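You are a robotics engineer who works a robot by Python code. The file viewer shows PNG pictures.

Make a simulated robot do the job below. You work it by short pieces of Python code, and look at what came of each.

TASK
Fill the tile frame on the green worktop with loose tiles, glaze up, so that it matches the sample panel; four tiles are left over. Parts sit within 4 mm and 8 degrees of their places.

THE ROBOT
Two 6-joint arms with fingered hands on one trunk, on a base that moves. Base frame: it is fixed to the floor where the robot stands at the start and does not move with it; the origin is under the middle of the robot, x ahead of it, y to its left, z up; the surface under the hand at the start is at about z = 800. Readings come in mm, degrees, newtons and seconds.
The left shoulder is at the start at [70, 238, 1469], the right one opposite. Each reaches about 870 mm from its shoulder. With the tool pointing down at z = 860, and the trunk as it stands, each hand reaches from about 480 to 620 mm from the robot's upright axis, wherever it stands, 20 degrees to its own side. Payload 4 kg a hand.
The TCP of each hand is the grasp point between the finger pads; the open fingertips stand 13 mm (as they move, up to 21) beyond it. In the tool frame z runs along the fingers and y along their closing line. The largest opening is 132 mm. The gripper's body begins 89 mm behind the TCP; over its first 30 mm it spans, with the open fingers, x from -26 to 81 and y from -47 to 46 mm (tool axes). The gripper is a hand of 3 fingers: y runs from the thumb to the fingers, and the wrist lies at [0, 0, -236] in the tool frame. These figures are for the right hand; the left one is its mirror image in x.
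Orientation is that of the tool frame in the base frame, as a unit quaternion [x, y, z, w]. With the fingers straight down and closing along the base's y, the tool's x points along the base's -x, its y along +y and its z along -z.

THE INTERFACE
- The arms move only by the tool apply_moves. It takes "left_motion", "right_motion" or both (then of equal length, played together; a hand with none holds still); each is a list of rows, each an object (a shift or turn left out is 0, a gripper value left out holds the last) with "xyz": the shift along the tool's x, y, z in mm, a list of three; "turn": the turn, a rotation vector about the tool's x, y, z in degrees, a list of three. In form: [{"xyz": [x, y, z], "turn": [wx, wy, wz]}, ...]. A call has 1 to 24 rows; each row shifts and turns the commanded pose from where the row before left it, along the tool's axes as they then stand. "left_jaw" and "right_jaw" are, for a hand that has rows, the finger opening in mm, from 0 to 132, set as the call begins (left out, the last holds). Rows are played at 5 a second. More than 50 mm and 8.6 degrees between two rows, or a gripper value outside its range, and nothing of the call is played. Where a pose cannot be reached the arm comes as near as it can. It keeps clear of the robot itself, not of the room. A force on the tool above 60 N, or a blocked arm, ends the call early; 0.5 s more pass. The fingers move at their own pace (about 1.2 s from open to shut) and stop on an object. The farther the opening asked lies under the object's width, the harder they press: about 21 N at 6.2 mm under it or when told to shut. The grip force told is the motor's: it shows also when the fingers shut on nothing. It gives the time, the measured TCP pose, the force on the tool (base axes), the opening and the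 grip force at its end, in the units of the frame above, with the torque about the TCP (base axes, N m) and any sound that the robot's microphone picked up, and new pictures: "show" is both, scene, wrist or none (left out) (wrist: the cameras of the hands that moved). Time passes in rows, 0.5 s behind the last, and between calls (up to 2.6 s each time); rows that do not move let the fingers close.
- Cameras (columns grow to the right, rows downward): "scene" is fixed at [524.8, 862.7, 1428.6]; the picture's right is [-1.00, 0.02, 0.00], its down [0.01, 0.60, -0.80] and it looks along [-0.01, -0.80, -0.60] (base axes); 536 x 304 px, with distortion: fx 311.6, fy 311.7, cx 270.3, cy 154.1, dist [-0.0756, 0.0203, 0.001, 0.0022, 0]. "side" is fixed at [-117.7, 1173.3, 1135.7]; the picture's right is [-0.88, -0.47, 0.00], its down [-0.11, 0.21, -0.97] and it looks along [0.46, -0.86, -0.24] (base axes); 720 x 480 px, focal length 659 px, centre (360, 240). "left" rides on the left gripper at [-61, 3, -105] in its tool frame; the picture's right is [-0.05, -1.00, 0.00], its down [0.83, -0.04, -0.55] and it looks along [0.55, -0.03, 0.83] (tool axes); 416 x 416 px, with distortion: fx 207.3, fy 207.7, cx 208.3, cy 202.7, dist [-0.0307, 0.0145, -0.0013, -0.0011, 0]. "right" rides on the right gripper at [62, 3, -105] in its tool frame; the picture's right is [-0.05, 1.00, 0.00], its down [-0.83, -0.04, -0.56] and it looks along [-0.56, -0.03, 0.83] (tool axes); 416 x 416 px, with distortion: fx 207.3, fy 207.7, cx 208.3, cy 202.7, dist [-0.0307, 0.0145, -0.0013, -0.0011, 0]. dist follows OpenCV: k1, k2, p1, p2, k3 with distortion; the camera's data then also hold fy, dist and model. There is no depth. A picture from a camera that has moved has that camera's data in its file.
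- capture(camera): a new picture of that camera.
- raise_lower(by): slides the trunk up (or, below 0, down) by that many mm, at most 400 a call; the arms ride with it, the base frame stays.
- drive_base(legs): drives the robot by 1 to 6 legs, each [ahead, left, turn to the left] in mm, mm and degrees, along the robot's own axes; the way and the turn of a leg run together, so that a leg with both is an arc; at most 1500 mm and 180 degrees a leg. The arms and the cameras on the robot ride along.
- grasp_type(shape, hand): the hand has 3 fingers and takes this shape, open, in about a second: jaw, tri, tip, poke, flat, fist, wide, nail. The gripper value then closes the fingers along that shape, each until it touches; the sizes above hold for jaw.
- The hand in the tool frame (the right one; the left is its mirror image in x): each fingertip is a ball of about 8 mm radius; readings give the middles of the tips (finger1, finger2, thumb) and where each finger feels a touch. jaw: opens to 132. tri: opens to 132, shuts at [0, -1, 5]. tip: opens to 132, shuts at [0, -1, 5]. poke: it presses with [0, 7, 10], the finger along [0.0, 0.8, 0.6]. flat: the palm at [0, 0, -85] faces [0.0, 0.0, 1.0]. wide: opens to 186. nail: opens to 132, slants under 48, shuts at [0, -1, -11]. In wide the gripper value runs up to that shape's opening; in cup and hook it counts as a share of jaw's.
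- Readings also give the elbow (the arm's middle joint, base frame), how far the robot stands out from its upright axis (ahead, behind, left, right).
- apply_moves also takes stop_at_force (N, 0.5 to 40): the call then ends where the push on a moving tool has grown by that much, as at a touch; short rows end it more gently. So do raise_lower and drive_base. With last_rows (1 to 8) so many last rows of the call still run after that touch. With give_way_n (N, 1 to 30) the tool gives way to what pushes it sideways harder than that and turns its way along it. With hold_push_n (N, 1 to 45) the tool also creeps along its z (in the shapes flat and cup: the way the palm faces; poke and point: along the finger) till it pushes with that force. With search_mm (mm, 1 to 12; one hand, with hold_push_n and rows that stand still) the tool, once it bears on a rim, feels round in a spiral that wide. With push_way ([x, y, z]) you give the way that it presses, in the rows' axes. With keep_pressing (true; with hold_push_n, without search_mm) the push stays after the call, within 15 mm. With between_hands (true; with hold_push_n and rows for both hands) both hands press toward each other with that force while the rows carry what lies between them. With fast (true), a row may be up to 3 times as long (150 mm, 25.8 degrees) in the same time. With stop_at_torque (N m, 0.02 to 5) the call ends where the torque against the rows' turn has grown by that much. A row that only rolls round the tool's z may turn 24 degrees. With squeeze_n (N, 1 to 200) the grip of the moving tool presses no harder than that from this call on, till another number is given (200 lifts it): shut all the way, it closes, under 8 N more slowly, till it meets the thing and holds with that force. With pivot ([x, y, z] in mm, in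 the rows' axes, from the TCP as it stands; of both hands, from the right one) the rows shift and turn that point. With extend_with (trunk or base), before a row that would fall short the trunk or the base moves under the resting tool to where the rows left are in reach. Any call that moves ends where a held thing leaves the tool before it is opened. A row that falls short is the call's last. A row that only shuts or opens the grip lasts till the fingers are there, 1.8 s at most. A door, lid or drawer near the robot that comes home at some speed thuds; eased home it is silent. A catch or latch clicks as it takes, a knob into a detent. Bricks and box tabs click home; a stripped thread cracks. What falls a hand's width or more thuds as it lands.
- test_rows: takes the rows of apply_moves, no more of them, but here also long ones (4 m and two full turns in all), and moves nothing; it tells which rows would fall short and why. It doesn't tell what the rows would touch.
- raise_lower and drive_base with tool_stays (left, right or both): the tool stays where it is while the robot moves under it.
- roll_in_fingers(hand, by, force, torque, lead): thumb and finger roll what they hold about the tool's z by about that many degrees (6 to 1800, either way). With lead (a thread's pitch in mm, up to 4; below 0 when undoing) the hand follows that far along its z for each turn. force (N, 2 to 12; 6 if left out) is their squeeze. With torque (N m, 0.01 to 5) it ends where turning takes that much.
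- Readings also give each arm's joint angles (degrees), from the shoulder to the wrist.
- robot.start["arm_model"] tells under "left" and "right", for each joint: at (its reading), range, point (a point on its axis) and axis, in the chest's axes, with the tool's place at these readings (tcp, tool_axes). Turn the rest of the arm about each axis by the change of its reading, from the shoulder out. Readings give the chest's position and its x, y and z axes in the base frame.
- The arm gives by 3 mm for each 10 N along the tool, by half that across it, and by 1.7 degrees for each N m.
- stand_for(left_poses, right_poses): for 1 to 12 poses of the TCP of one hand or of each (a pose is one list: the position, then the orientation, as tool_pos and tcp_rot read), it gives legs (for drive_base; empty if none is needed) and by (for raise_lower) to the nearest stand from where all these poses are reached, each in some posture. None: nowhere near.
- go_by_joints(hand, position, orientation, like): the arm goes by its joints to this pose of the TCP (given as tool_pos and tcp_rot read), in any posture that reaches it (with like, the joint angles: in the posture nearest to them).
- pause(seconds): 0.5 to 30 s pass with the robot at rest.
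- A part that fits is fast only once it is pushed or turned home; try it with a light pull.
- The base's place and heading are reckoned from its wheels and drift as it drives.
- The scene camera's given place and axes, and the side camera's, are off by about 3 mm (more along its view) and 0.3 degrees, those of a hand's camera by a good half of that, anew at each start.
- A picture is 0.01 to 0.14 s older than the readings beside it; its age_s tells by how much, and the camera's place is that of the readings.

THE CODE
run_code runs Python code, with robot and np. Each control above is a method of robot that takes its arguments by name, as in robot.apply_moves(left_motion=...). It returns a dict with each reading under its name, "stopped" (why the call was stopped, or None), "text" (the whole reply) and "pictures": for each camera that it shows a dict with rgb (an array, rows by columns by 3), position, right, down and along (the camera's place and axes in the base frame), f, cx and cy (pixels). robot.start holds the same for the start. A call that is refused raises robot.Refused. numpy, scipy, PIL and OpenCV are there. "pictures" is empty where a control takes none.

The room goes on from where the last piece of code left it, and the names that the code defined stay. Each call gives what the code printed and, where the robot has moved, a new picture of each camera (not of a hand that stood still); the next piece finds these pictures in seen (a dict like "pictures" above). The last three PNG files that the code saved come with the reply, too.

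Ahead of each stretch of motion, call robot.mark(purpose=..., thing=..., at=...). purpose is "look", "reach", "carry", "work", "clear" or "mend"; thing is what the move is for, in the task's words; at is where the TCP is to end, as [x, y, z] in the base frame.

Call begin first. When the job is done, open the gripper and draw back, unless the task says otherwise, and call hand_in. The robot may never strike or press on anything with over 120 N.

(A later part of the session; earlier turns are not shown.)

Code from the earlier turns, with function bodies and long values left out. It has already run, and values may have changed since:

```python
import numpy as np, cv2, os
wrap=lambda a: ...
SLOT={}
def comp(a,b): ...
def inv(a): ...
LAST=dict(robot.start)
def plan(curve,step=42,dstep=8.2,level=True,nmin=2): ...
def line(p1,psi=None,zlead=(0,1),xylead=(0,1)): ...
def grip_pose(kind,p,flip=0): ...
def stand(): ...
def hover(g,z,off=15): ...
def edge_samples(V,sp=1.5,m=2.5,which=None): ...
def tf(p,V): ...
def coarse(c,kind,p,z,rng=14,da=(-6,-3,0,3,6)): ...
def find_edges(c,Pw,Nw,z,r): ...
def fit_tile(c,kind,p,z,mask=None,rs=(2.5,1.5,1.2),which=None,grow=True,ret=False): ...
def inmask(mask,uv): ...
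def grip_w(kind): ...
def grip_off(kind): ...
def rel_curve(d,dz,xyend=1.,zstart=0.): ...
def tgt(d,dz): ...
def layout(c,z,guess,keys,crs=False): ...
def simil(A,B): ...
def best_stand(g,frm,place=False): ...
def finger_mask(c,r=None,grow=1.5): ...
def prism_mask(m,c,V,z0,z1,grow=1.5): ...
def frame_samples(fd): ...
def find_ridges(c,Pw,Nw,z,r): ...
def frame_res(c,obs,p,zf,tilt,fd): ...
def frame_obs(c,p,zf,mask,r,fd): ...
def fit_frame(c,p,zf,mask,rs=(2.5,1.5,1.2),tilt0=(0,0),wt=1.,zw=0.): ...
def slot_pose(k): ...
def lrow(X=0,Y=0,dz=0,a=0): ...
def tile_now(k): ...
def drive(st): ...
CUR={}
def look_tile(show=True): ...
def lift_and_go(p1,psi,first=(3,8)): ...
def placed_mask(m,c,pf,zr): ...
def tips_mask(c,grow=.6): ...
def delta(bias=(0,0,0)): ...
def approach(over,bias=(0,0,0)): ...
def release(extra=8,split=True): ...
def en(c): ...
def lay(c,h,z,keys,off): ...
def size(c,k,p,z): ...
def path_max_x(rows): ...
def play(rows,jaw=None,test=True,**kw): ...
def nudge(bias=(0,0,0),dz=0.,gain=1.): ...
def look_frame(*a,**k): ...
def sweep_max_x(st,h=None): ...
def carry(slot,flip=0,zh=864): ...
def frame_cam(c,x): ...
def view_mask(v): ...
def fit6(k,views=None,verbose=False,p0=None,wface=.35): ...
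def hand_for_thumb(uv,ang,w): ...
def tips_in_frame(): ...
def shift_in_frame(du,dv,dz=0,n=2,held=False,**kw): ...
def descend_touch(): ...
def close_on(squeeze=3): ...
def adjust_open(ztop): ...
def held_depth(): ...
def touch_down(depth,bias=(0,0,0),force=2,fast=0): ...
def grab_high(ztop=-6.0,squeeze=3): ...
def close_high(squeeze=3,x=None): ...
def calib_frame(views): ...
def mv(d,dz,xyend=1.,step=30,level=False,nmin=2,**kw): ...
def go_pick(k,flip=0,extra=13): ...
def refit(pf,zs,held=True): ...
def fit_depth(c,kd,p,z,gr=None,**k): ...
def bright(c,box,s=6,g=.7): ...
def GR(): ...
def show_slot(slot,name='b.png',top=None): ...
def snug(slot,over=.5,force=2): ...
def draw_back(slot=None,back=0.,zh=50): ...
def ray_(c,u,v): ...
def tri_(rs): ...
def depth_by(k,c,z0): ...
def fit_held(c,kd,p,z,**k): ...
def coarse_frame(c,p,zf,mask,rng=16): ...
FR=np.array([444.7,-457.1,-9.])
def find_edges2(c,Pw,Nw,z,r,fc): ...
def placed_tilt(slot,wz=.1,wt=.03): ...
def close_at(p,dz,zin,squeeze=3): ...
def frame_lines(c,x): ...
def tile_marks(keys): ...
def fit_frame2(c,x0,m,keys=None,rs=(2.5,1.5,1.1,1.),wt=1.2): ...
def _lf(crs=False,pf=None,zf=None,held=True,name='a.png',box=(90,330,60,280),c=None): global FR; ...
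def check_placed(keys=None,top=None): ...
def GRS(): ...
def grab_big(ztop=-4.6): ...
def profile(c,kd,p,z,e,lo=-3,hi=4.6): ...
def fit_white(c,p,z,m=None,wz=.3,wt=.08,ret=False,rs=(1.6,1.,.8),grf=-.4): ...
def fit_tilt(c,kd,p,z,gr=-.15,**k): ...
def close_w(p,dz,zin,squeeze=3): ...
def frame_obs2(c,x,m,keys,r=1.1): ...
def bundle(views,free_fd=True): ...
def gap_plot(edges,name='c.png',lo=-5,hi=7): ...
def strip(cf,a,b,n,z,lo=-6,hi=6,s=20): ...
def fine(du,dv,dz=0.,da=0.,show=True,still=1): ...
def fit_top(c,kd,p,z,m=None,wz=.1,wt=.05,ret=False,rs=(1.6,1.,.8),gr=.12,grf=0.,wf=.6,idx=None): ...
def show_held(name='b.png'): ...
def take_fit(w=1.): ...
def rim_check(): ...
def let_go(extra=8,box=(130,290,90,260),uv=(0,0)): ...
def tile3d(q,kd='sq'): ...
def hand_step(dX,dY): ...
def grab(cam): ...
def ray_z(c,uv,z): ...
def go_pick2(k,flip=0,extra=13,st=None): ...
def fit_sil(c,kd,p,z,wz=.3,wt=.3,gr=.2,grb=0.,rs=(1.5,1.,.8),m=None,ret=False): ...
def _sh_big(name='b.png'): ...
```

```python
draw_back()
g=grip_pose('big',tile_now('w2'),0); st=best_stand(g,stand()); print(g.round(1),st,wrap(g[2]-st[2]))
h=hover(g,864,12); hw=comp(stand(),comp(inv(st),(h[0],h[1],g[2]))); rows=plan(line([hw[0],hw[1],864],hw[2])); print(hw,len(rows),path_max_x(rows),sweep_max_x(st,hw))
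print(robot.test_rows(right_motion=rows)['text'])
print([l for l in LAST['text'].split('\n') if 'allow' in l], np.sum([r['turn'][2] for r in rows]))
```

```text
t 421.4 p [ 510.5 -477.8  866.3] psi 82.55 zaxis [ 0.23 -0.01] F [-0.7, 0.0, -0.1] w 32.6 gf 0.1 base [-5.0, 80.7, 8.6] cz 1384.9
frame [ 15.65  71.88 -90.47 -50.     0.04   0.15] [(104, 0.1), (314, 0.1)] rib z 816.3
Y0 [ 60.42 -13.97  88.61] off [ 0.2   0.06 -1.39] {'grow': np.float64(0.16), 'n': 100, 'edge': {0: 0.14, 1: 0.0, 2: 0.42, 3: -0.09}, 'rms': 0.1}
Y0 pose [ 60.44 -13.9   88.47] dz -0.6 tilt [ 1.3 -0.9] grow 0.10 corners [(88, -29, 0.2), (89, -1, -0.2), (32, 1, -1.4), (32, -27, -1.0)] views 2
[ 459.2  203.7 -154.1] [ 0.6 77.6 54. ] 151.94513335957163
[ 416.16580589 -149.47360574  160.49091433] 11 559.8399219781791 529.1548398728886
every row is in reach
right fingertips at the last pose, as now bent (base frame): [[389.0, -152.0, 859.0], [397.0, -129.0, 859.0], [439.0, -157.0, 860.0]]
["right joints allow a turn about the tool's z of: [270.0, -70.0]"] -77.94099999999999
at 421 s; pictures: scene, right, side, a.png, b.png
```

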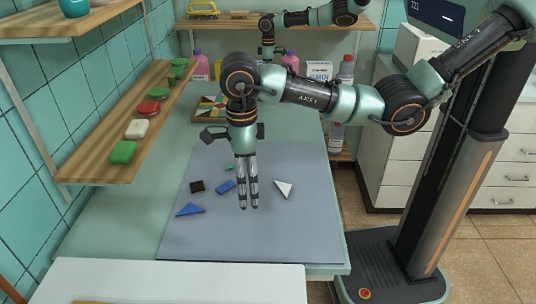

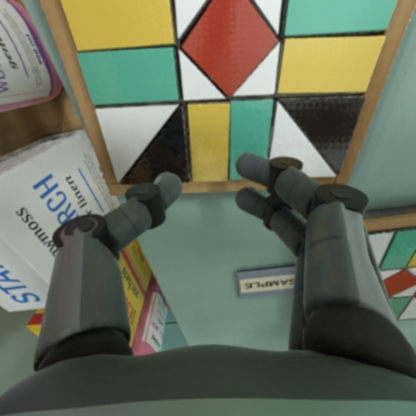

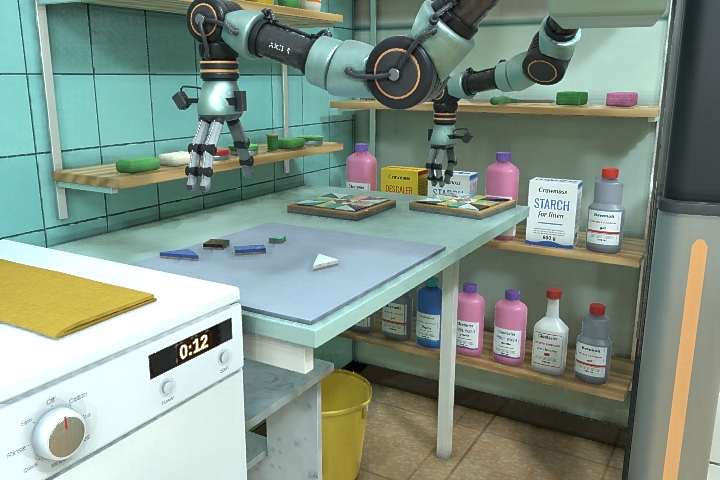

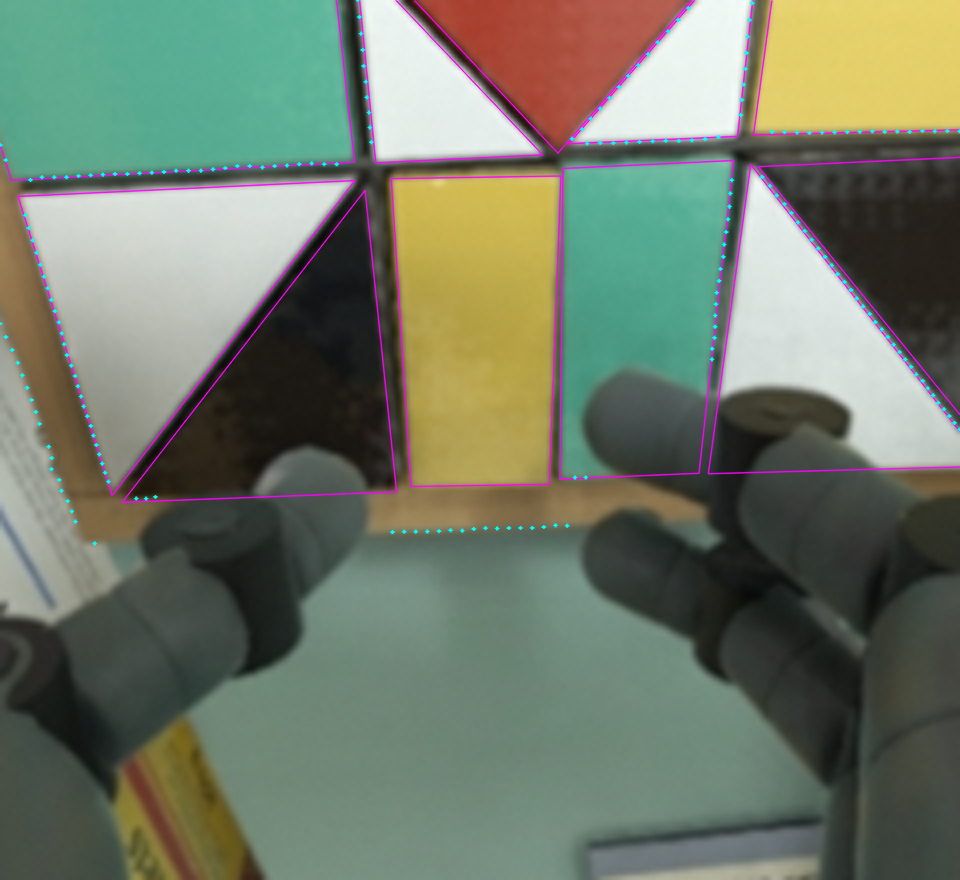

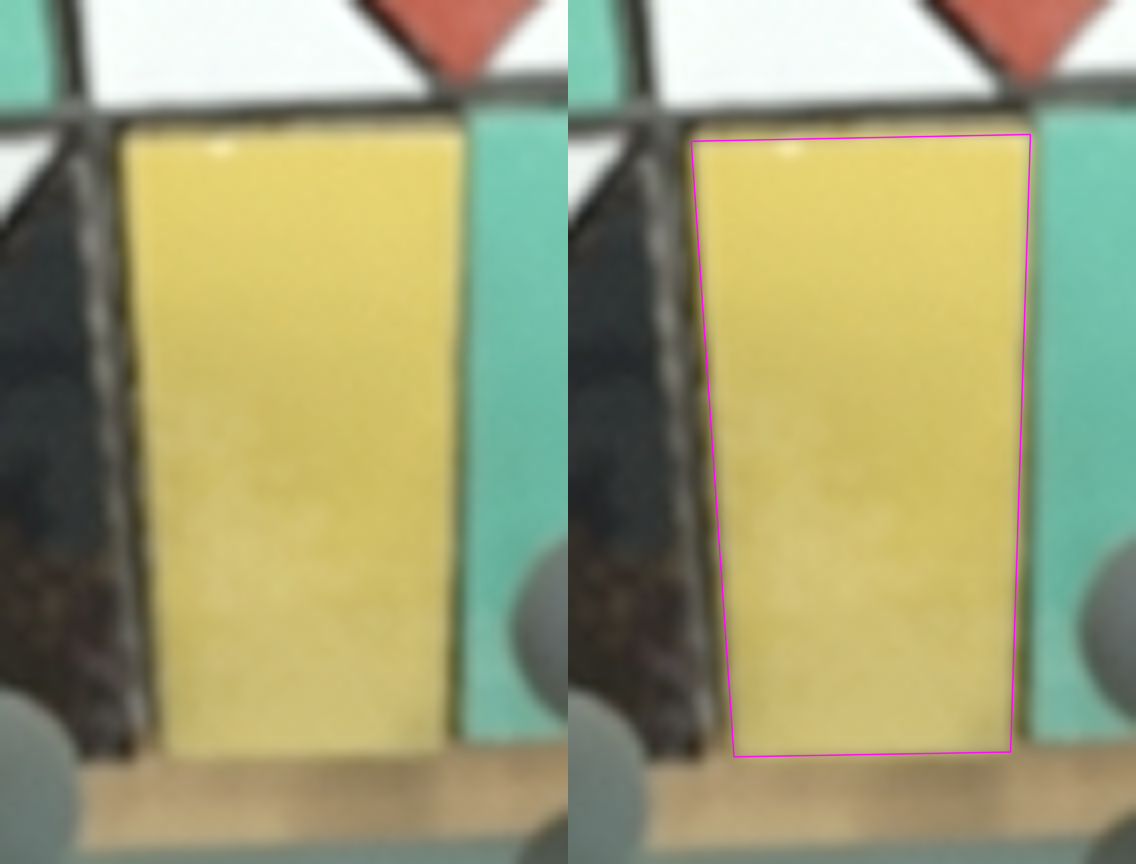

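```python
st=np.array([0.6,78,58.]); h=hover(g,864,12); hw=comp(stand(),comp(inv(st),(h[0],h[1],g[2]))); rows=plan(line([hw[0],hw[1],864],hw[2]))
t=robot.test_rows(right_motion=rows+[lrow(dz=-42,Y=12,a=4)])['text']; print(t)
assert 'every row is in reach' in t
go_pick2('w2',0,st=st); print([l for l in LAST['text'].split('\n') if 'allow' in l])
```

```text
every row is in reach
right fingertips at the last pose, as now bent (base frame): [[367.0, -192.0, 817.0], [375.0, -169.0, 817.0], [417.0, -197.0, 818.0]]
stand [ 0.6 78.  58. ] grip [ 459.2  203.7 -154.1]
[ 399.  -178.2  156.5] 558.8108537600739 529.0593042626342
t 424.6 p [ 399.4 -176.1  861.7] psi 156.74 zaxis [-0.1  -0.06] F [-0.5, -1.0, 0.4] w 44.4 gf 0.0 base [-5.0, 80.7, 8.6] cz 1385.3
t 427.2 p [451.2 222.9 861.6] psi -153.50 zaxis [ 0.04 -0.16] F [0.3, -0.1, -0.1] w 44.4 gf 0.1 base [-1.9, 74.6, 58.3] cz 1384.1
None
hover miss [-2.7  8.4 -2.4]
tile [-0.59 27.75 -1.95] expected [-0.9 20.8 -0.6] {'grow': np.float64(0.09), 'n': 120, 'edge': {0: 0.01, 1: 0.0, 2: -0.01}, 'rms': 0.09}
[]
at 427 s; pictures: scene, right, left, side, a.png
```

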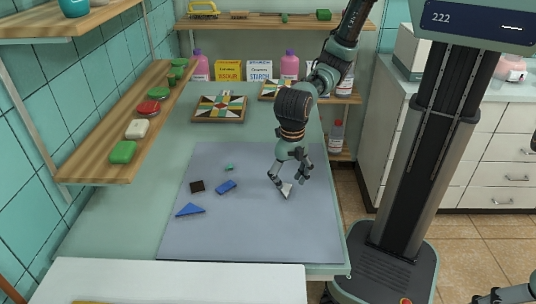

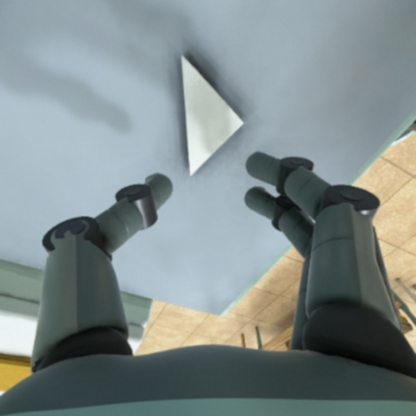

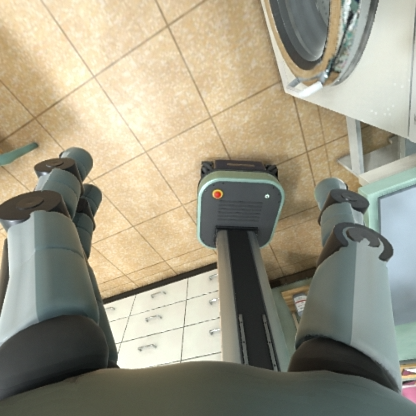

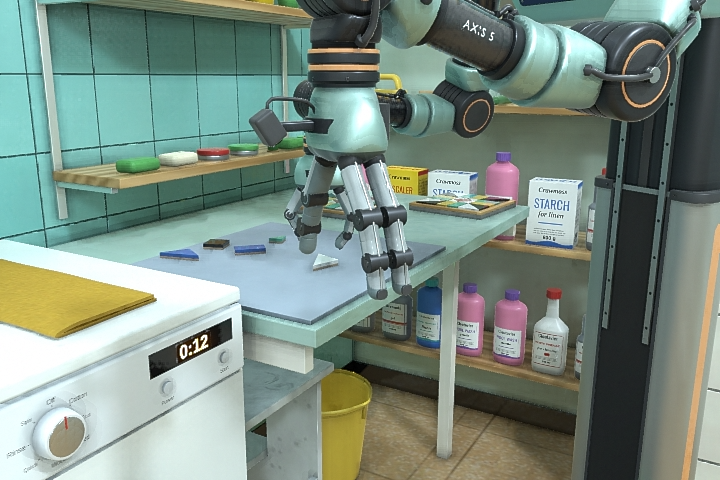

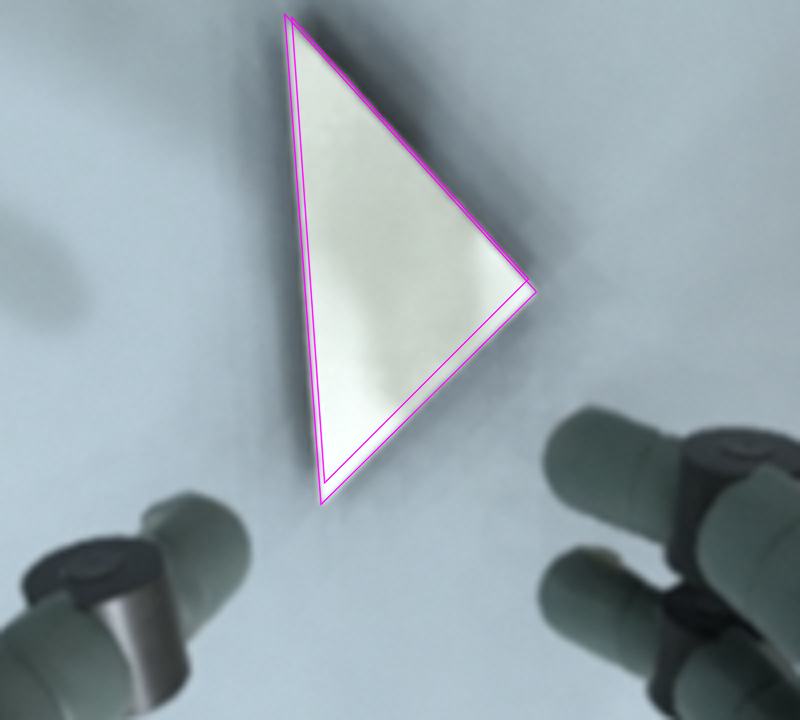

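```python
grab_big(-4.8)
c=CUR['c_open']; xo,info=fit_white(c,CUR['x_open']+[0,1,0,0],-4.6,m=finger_mask(c,grow=.5),wz=.02,wt=.5); print(xo,info)
```

```text
t 428.7 p [461.3 196.5 824.4] psi -155.50 zaxis [ 0.23 -0.28] F [0.5, 0.0, 0.1] w 44.4 gf 0.1 base [-1.9, 74.6, 58.2] cz 1385.2
None
open [-2.5  -1.51  0.02 -6.37] {0: (53, 0.01), 1: (53, 0.0), 2: (76, 0.0)}
[-2.3  -0.3   0.02 -5.   -0.01 -0.16] {0: (66, 0.0, 0.07), 1: (66, -0.0, 0.11), 2: (95, 0.0, 0.07)}
at 429 s; pictures: scene, right, side, c.png
```

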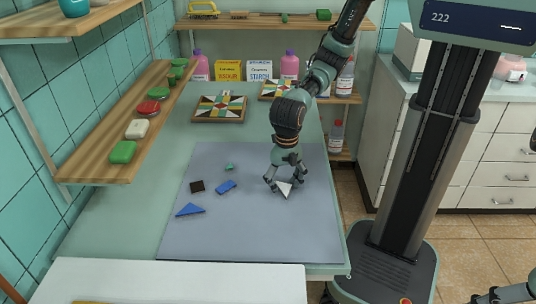

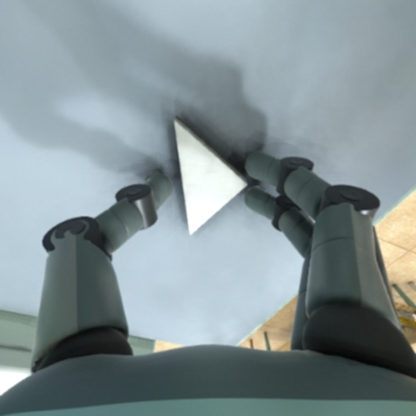

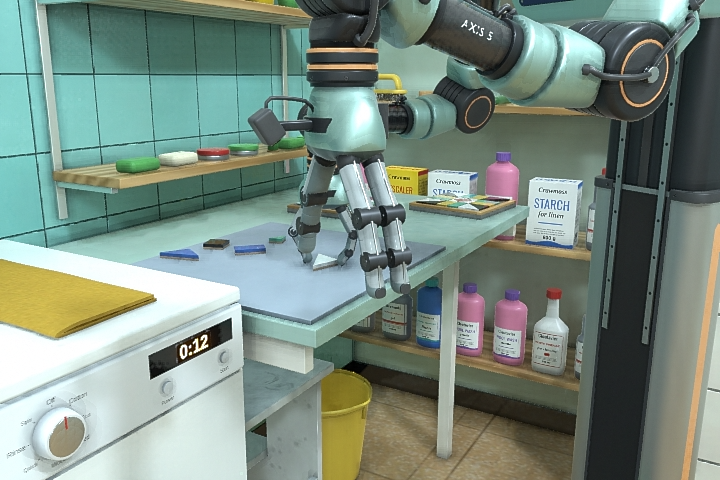

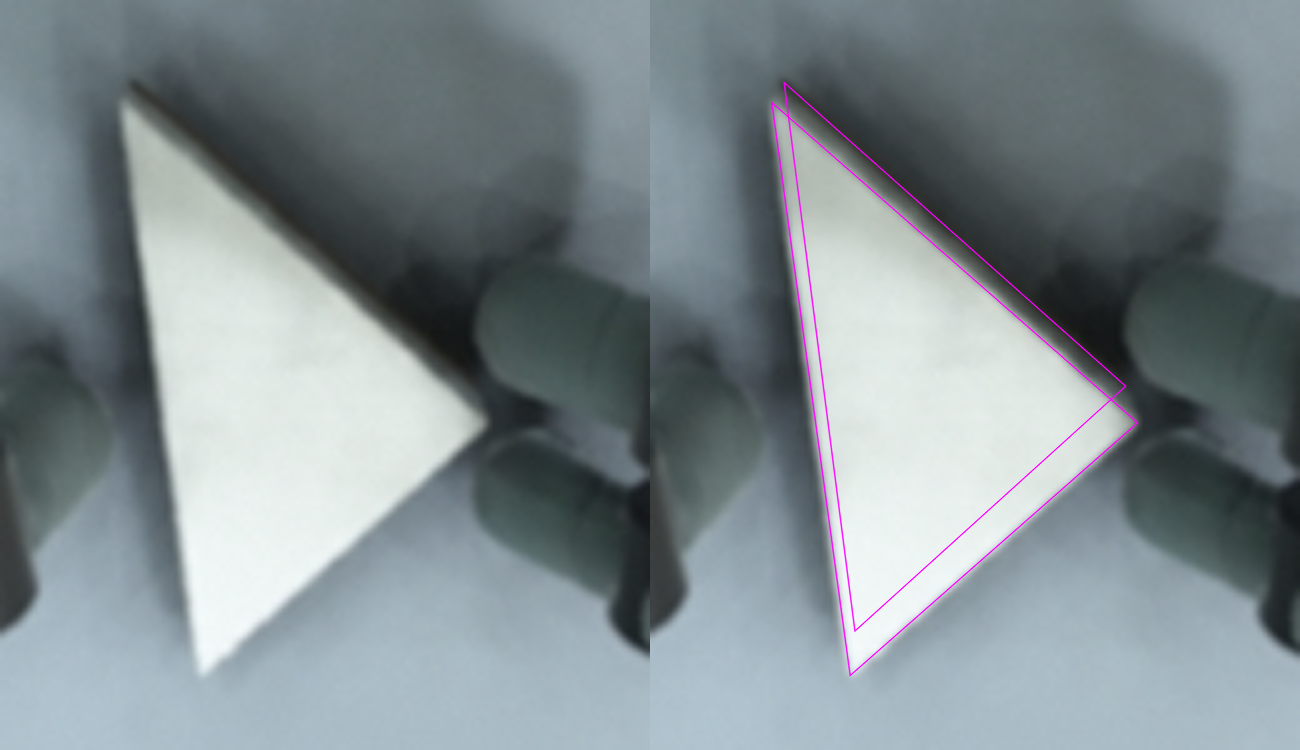

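```python
close_w(np.array([-2.3,-0.3,0.0]),-0.7,-4.3)
CUR.update(slot='W2'); gl=comp(comp(FR,SLOT['W2'][1]),inv(CUR['inh'])); frm=stand(); frm[1]=min(frm[1],90); stp=best_stand(gl,frm,True); print(gl.round(1),stp)
```

```text
t 430.5 p [461.9 195.7 822.8] psi -155.50 zaxis [ 0.23 -0.28] F [0.7, -0.3, -0.1] w 28.5 gf 3.2 base [-1.9, 74.6, 58.2] cz 1385.2
[[12.0, 21.7, 5.3], [-11.9, 23.6, 5.1], [0.3, -23.2, 4.2]] [[6.7, 17.3, 5.3], [-6.7, 19.2, 5.6], [0.0, -16.2, 5.0]] [0.25, -0.08, 0.15]
shut [-1.82  0.16  0.29 -3.94 -0.05 -0.05] {0: (49, -0.0, 0.06), 1: (47, 0.0, 0.11), 2: (77, -0.0, 0.08)}
[ 364.2 -492.   126.8] [-1.2 20.  -2. ]
at 431 s; pictures: scene, right, side
```

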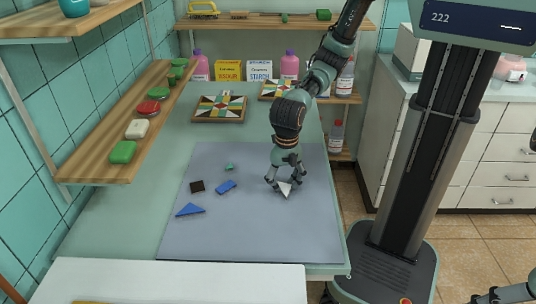

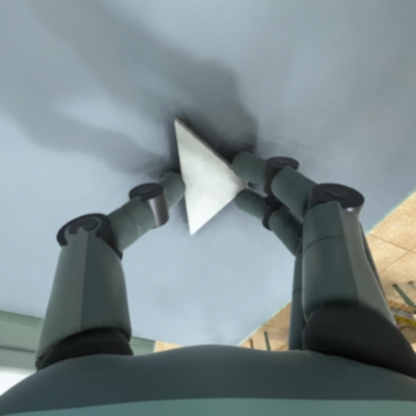

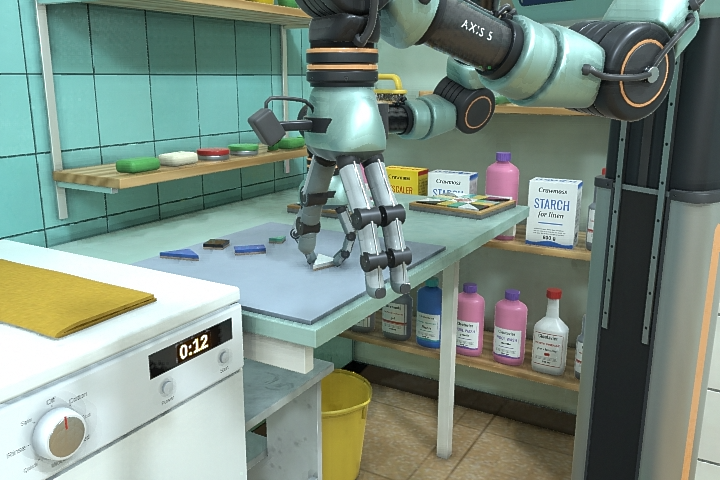

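```python
carry('W2',0)
for nm in ('c_shut','c_air','c'):
    print(nm,fit_sil(CUR[nm],'big',CUR['inh'],-4.0,wz=3,wt=.6,grb=-.2),'\n   ',fit_white(CUR[nm],CUR['inh'],-4.0,wz=.03,wt=.5))
fit6('W1');fit6('Y0')
```

```text
stand [-1.2 20.  -2. ] goal [ 364.2 -492.   126.8] arm first True
t 433.3 p [622.3 156.3 863.5] psi -172.78 zaxis [-0.17  0.15] F [0.1, 0.6, 0.6] w 28.4 gf 3.2 base [-1.9, 74.6, 58.2] cz 1385.0
[[7.6, 16.5, 5.2], [-6.8, 18.7, 5.4], [0.2, -16.1, 4.8]]
t 436.5 p [ 398.1 -467.3  863.5] psi 129.52 zaxis [0.07 0.15] F [-0.7, 0.1, -0.8] w 28.0 gf 3.1 base [-3.7, 18.5, 0.7] cz 1385.0
coarse shift [ 2. -1.  0.]
frame [ -14.57  -43.43 -137.29  -47.54    0.21    0.15] [(210, 0.09), (345, 0.29)] rib z 816.0
held [-2.2   0.17  0.37] {'grow': np.float64(-0.1), 'n': 74, 'edge': {0: -0.0, 1: 0.0, 2: 0.0}, 'rms': 0.1} was [-1.82  0.16  0.29] | off goal [30.83 27.31  2.58] bottom over ribs 33.6
held [-1.95  0.39  0.29 -4.01 -0.4   0.52] {0: (44, -0.09, 0.27), 1: (37, -0.12, 0.12), 2: (76, -0.1, 0.15)}
foot off goal [30.77 27.05  2.58]
c_shut (array([-1.91, -0.72,  0.11, -4.16, -0.94,  1.09]), {0: (49, -0.1, 0.09), 1: (48, -0.42, 0.1), 2: (76, -0.11, 0.08)}) 
    (array([-1.82,  0.16,  0.3 , -3.94, -0.04, -0.04]), {0: (49, -0.01, 0.06), 1: (47, 0.0, 0.11), 2: (77, -0.0, 0.08)})
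c_air (array([-1.59,  0.24,  0.32, -4.1 , -0.13,  1.23]), {0: (49, -0.01, 0.09), 1: (41, -0.19, 0.07), 2: (78, -0.0, 0.14)}) 
    (array([-1.23,  2.4 ,  0.43, -2.23,  0.38,  0.55]), {0: (50, 0.0, 0.13), 1: (42, 0.0, 0.05), 2: (79, 0.0, 0.13)})
c (array([-1.95,  0.38,  0.31, -4.07, -0.39,  0.47]), {0: (44, -0.09, 0.27), 1: (37, -0.12, 0.12), 2: (76, -0.09, 0.15)}) 
    (array([-2.03,  0.12,  0.39, -4.86, -0.08, -0.18]), {0: (45, 0.01, 0.24), 1: (28, -0.02, 0.16), 2: (76, -0.0, 0.14)})
W1 pose [-51.37  69.83  46.38] dz -2.0 tilt [5.3 1.2] grow 0.10 corners [(-32, 33, -0.9), (-33, 89, 0.1), (-89, 88, -5.1)] views 2
Y0 pose [ 60.39 -13.89  88.46] dz -0.4 tilt [ 1.1 -0.8] grow 0.09 corners [(88, -29, 0.3), (89, -1, -0.0), (32, 1, -1.2), (32, -27, -0.8)] views 3
at 437 s; pictures: scene, right, left, side, a.png, b.png
```

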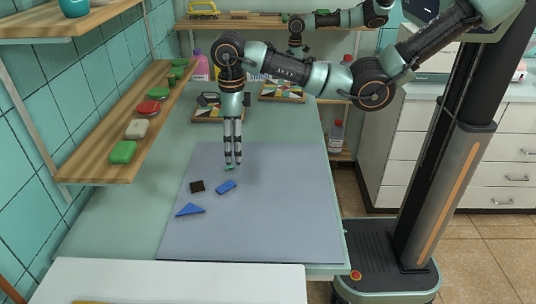

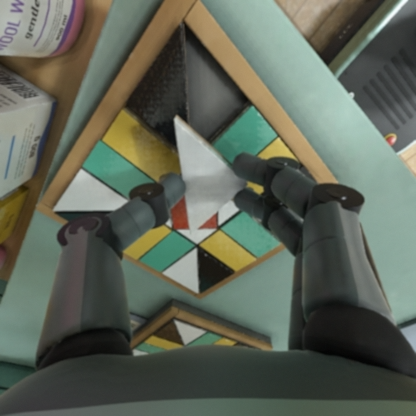

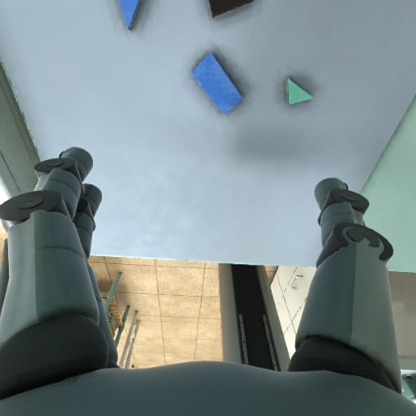

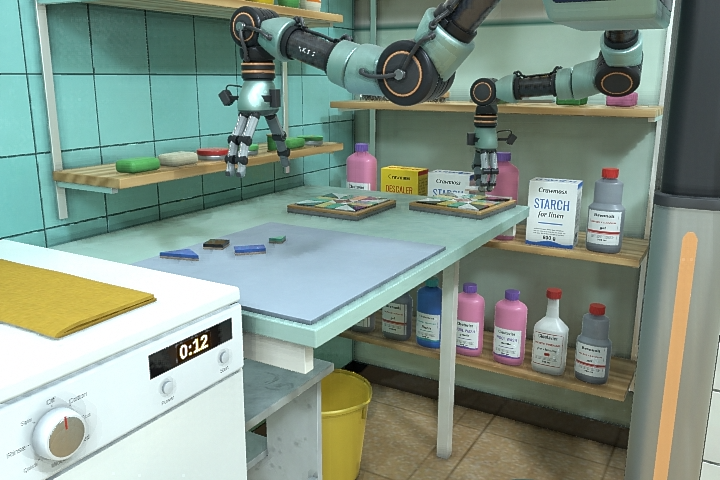

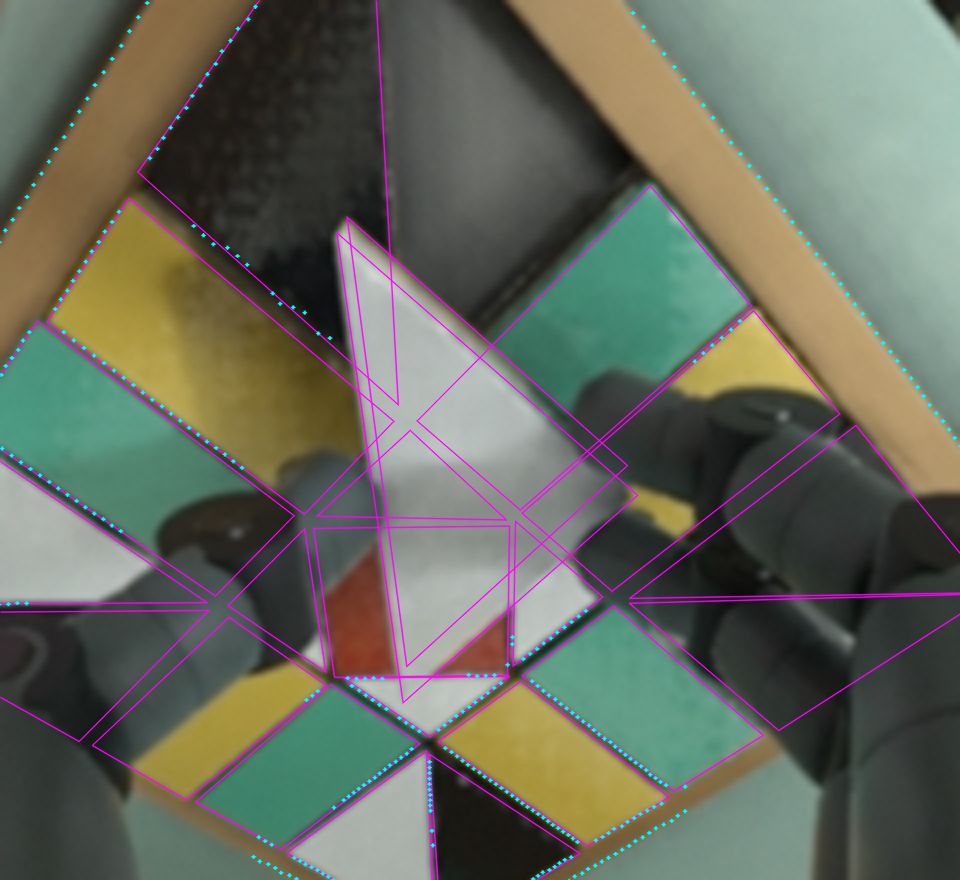

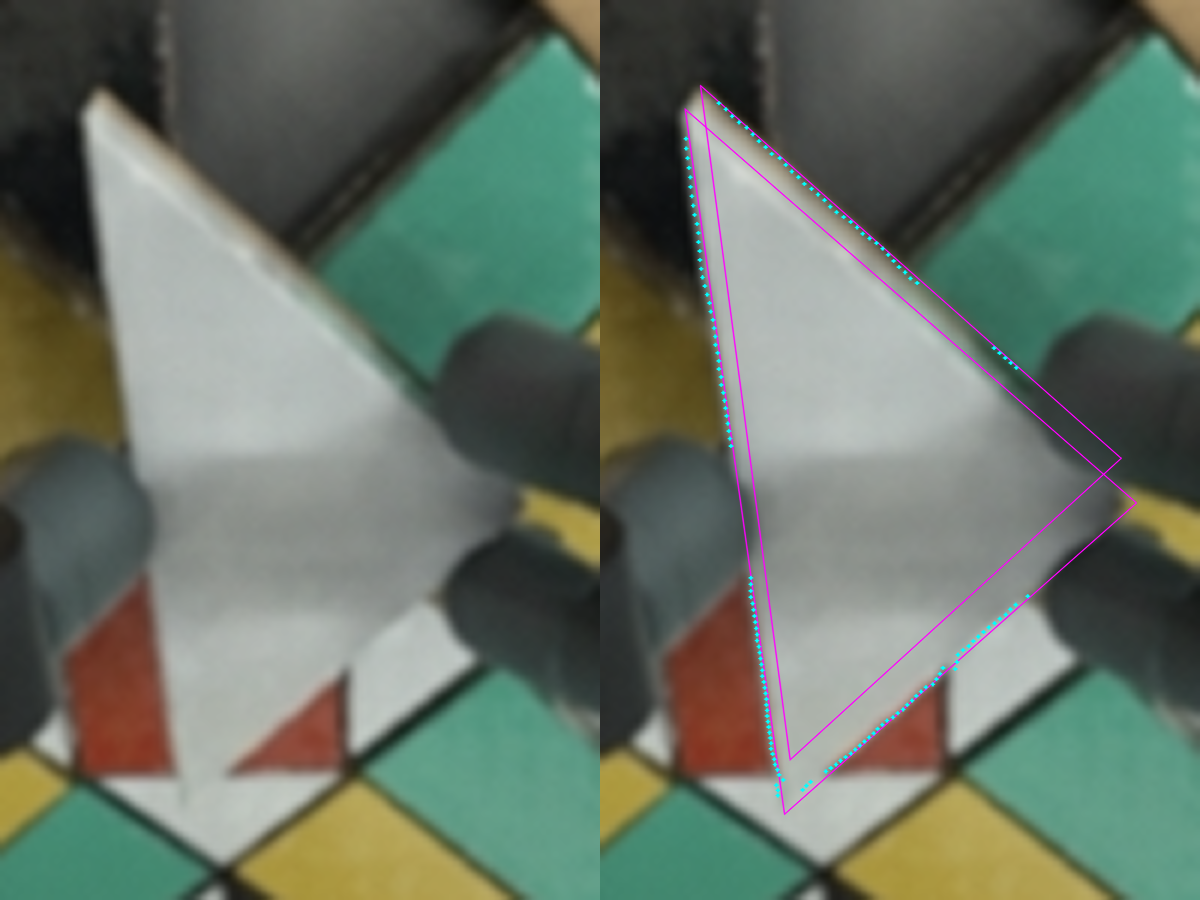

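```python
CUR['inh']=np.array([-1.9,0.25,0.3]); CUR['zin']=-4.05
approach(9.9); rim_check()
```

```text
t 439.1 p [ 363.3 -489.4  839.7] psi 127.20 zaxis [-0.    0.36] F [-1.0, 0.6, 0.5] w 28.0 gf 4.1 base [-3.7, 18.4, 0.7] cz 1386.1
frame [ -15.41  -85.59 -135.01  -24.12    0.12    0.2 ] [(1, 0.11), (97, 0.11), (325, 0.25)] rib z 815.6
held [-2.23  0.08  0.3 ] {'grow': np.float64(0.03), 'n': 82, 'edge': {0: 0.0, 1: 0.01, 2: -0.01}, 'rms': 0.09} was [-1.9   0.25  0.3 ] | off goal [-0.48 -0.47  0.31] bottom over ribs 10.1
held [-2.07  0.35  0.27 -4.06  0.27  0.42] {0: (49, 0.0, 0.17), 1: (47, 0.0, 0.2), 2: (76, 0.0, 0.11)}
foot off goal [-0.43 -0.66  0.28]
[[ -4.   -3.7  -3.4  -3.1  -2.8  -2.5  -2.2  -1.9  -1.6  -1.3  -1.   -0.7  -0.4  -0.1   0.2   0.5   0.8   1.1   1.4   1.7   2.    2.3   2.6   2.9   3.2   3.5   3.8   4.1   4.4   4.7   5.    5.3   5.6   5.9]
 [140.4 139.8 139.2 138.2 136.8 135.6 134.5 133.4 131.5 128.  121.3 110.   93.9  73.9  52.5  33.7  20.8  14.8  15.8  24.7  41.9  64.9  89.1 110.6 128.4 143.  155.2 164.9 171.9 177.4 183.1 190.1 197.5 202.5]
 [113.8 113.1 112.5 111.5 110.5 109.6 108.8 108.  106.8 104.5  99.4  90.2  76.6  59.6  41.3  25.3  14.5   9.8  11.1  19.4  35.1  56.3  78.9  99.4 117.  132.  145.1 156.1 164.9 172.2 179.9 189.  198.2 205.1]
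 [ 77.6  77.2  76.8  76.1  75.1  74.4  74.1  73.9  73.6  72.7  69.7  63.3  53.2  40.   25.5  13.    5.1   2.1   3.7  11.   24.9  43.9  64.3  83.   99.4 114.1 127.7 139.6 149.6 158.3 167.7 178.5 189.4 197.7]]
rim edge at -0.00; tile foot predicted at 2.39, model gap 0.68
at 439 s; pictures: scene, right, side, a.png, b.png
```

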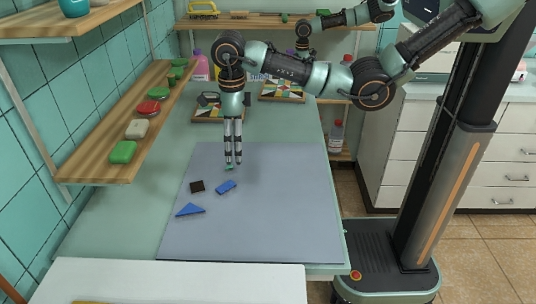

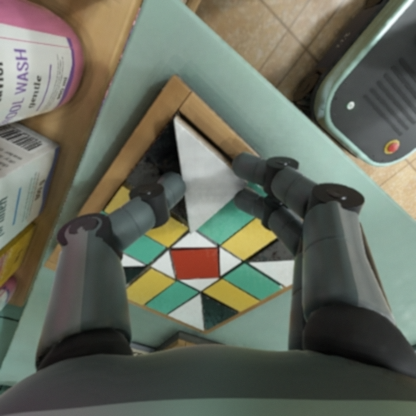

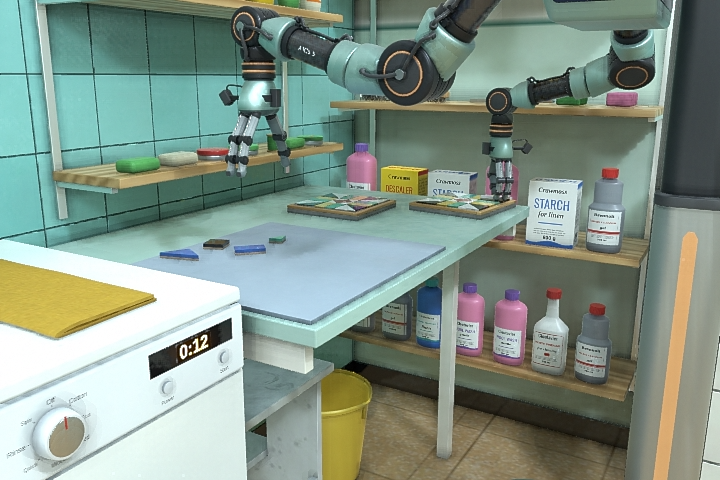

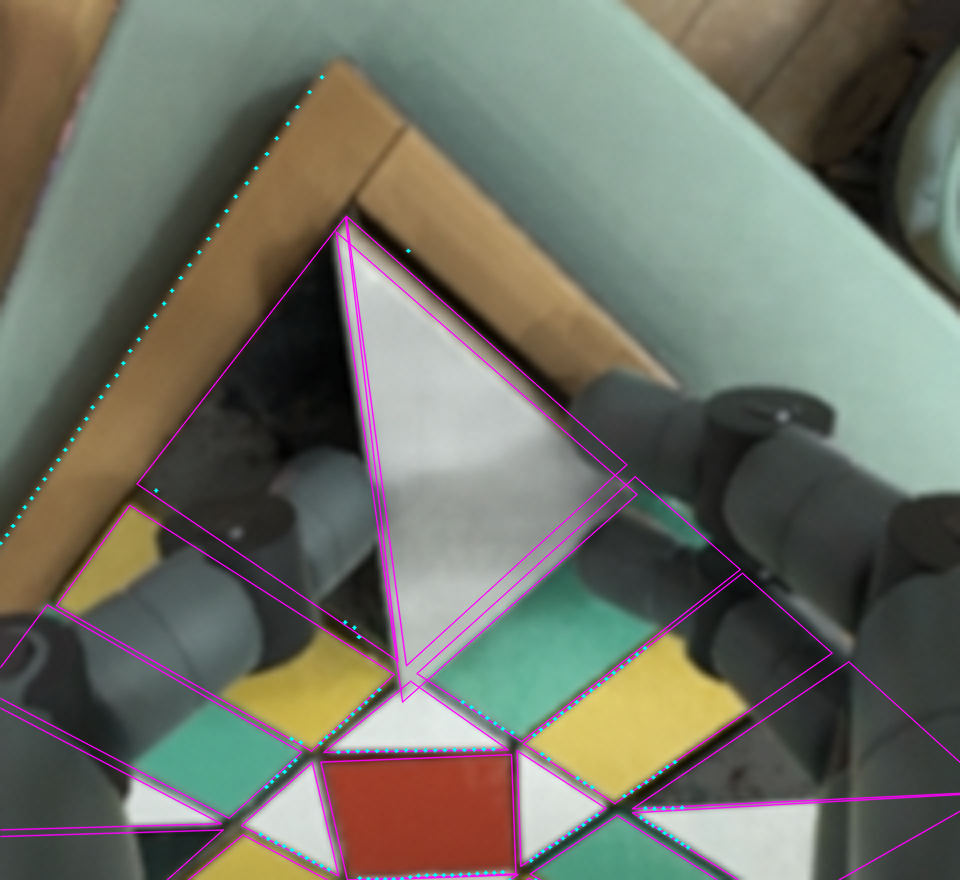

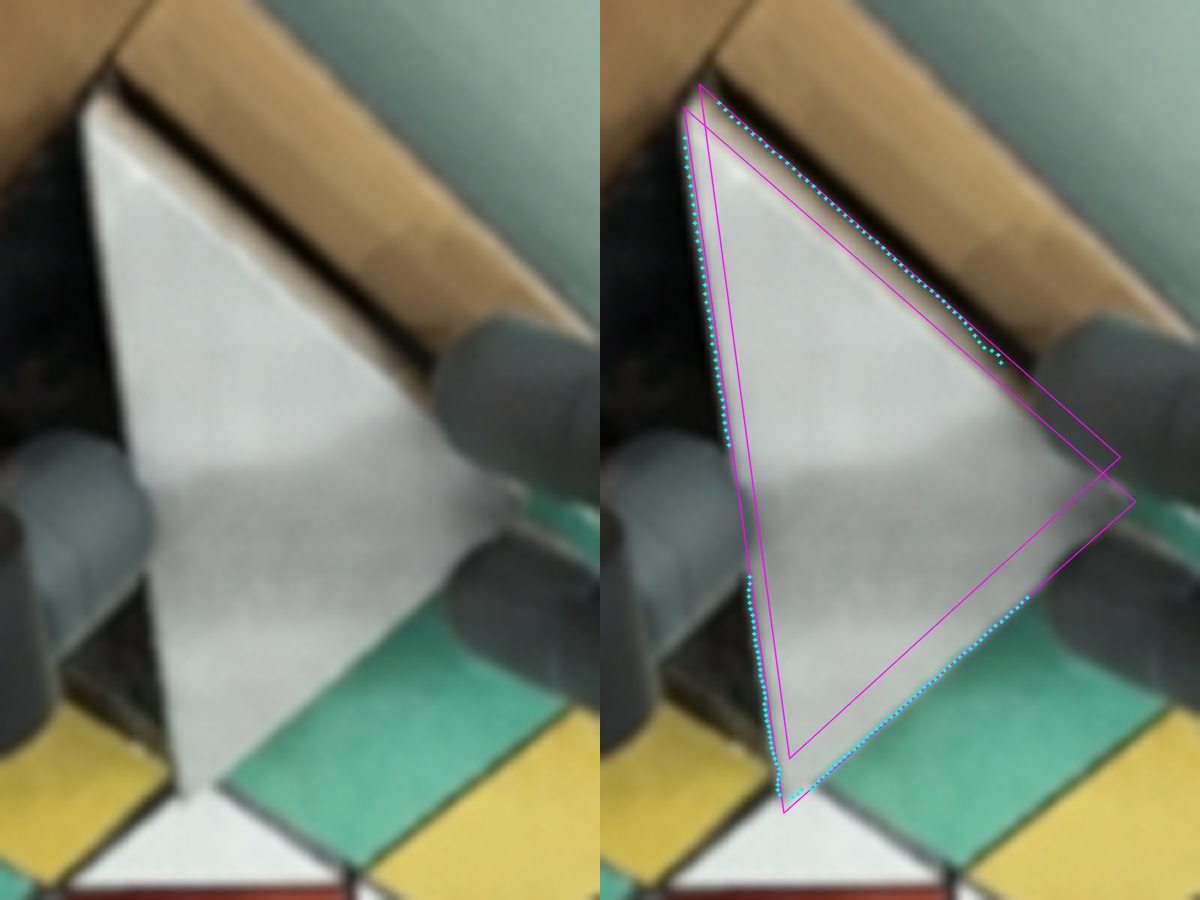

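```python
CUR['inh']=np.array([-2.07,0.3,0.28])
fine(0.35,0.5,-1.2,-0.35); rim_check(); fit6('K2')
```

```text
t 439.6 p [ 363.3 -488.4  839.9] psi 126.73 zaxis [-0.04  0.47] F [0.6, 0.1, -0.4] w 28.0 gf 3.0 base [-3.7, 18.4, 0.7] cz 1386.1
frame [ -15.7   -84.53 -134.51  -23.23    0.15    0.31] [(97, 0.1), (319, 0.29)] rib z 816.7
held [-2.22  0.08  0.28] {'grow': np.float64(0.03), 'n': 85, 'edge': {0: -0.0, 1: -0.01, 2: 0.0}, 'rms': 0.09} was [-2.07  0.3   0.28] | off goal [-0.29  0.94 -0.21] bottom over ribs 9.2
asked [ 0.35  0.5  -1.2  -0.35] got [ 0.12  1.58 -0.89 -0.5 ] joints [ 0.1 -0.3  0.  -0.1 -0.3 -0.2  0.5]
held [-2.06  0.35  0.27 -4.06  0.28  0.42] {0: (49, 0.0, 0.15), 1: (46, -0.0, 0.18), 2: (75, 0.01, 0.12)}
foot off goal [-0.33  0.91 -0.22]
[[ -4.   -3.7  -3.4  -3.1  -2.8  -2.5  -2.2  -1.9  -1.6  -1.3  -1.   -0.7  -0.4  -0.1   0.2   0.5   0.8   1.1   1.4   1.7   2.    2.3   2.6   2.9   3.2   3.5   3.8   4.1   4.4   4.7   5.    5.3   5.6   5.9]
 [146.1 145.3 144.5 143.6 142.5 141.4 140.3 139.1 136.8 131.9 123.4 110.   91.7  70.   47.9  29.5  18.3  16.4  24.5  41.8  65.3  90.3 113.1 132.1 147.8 160.8 171.  178.3 183.9 189.9 197.6 205.9 211.7 212.8]
 [118.3 117.6 117.  116.1 115.1 114.1 113.3 112.8 111.5 108.1 101.4  90.5  75.1  56.5  37.4  21.3  11.6  10.3  18.2  34.5  56.4  80.1 101.8 120.5 136.6 150.6 162.3 171.4 178.9 186.8 196.5 206.5 214.  216.6]
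 [ 80.6  80.4  80.1  79.5  78.9  78.2  77.9  77.9  77.5  75.6  71.3  63.5  51.8  37.4  22.3   9.7   2.5   2.2   9.7  24.4  44.1  65.4  85.4 103.  118.9 133.5 146.  156.2 165.1 174.6 185.8 197.6 206.7 210.6]]
rim edge at -0.05; tile foot predicted at 2.29, model gap 0.78
K2 pose [-50.89 -70.54 -45.49] dz -0.4 tilt [-0.   1.3] grow -0.24 corners [(-89, -89, -0.8), (-32, -89, -0.9), (-32, -33, 0.4)] views 46
at 440 s; pictures: scene, side, a.png, b.png
```

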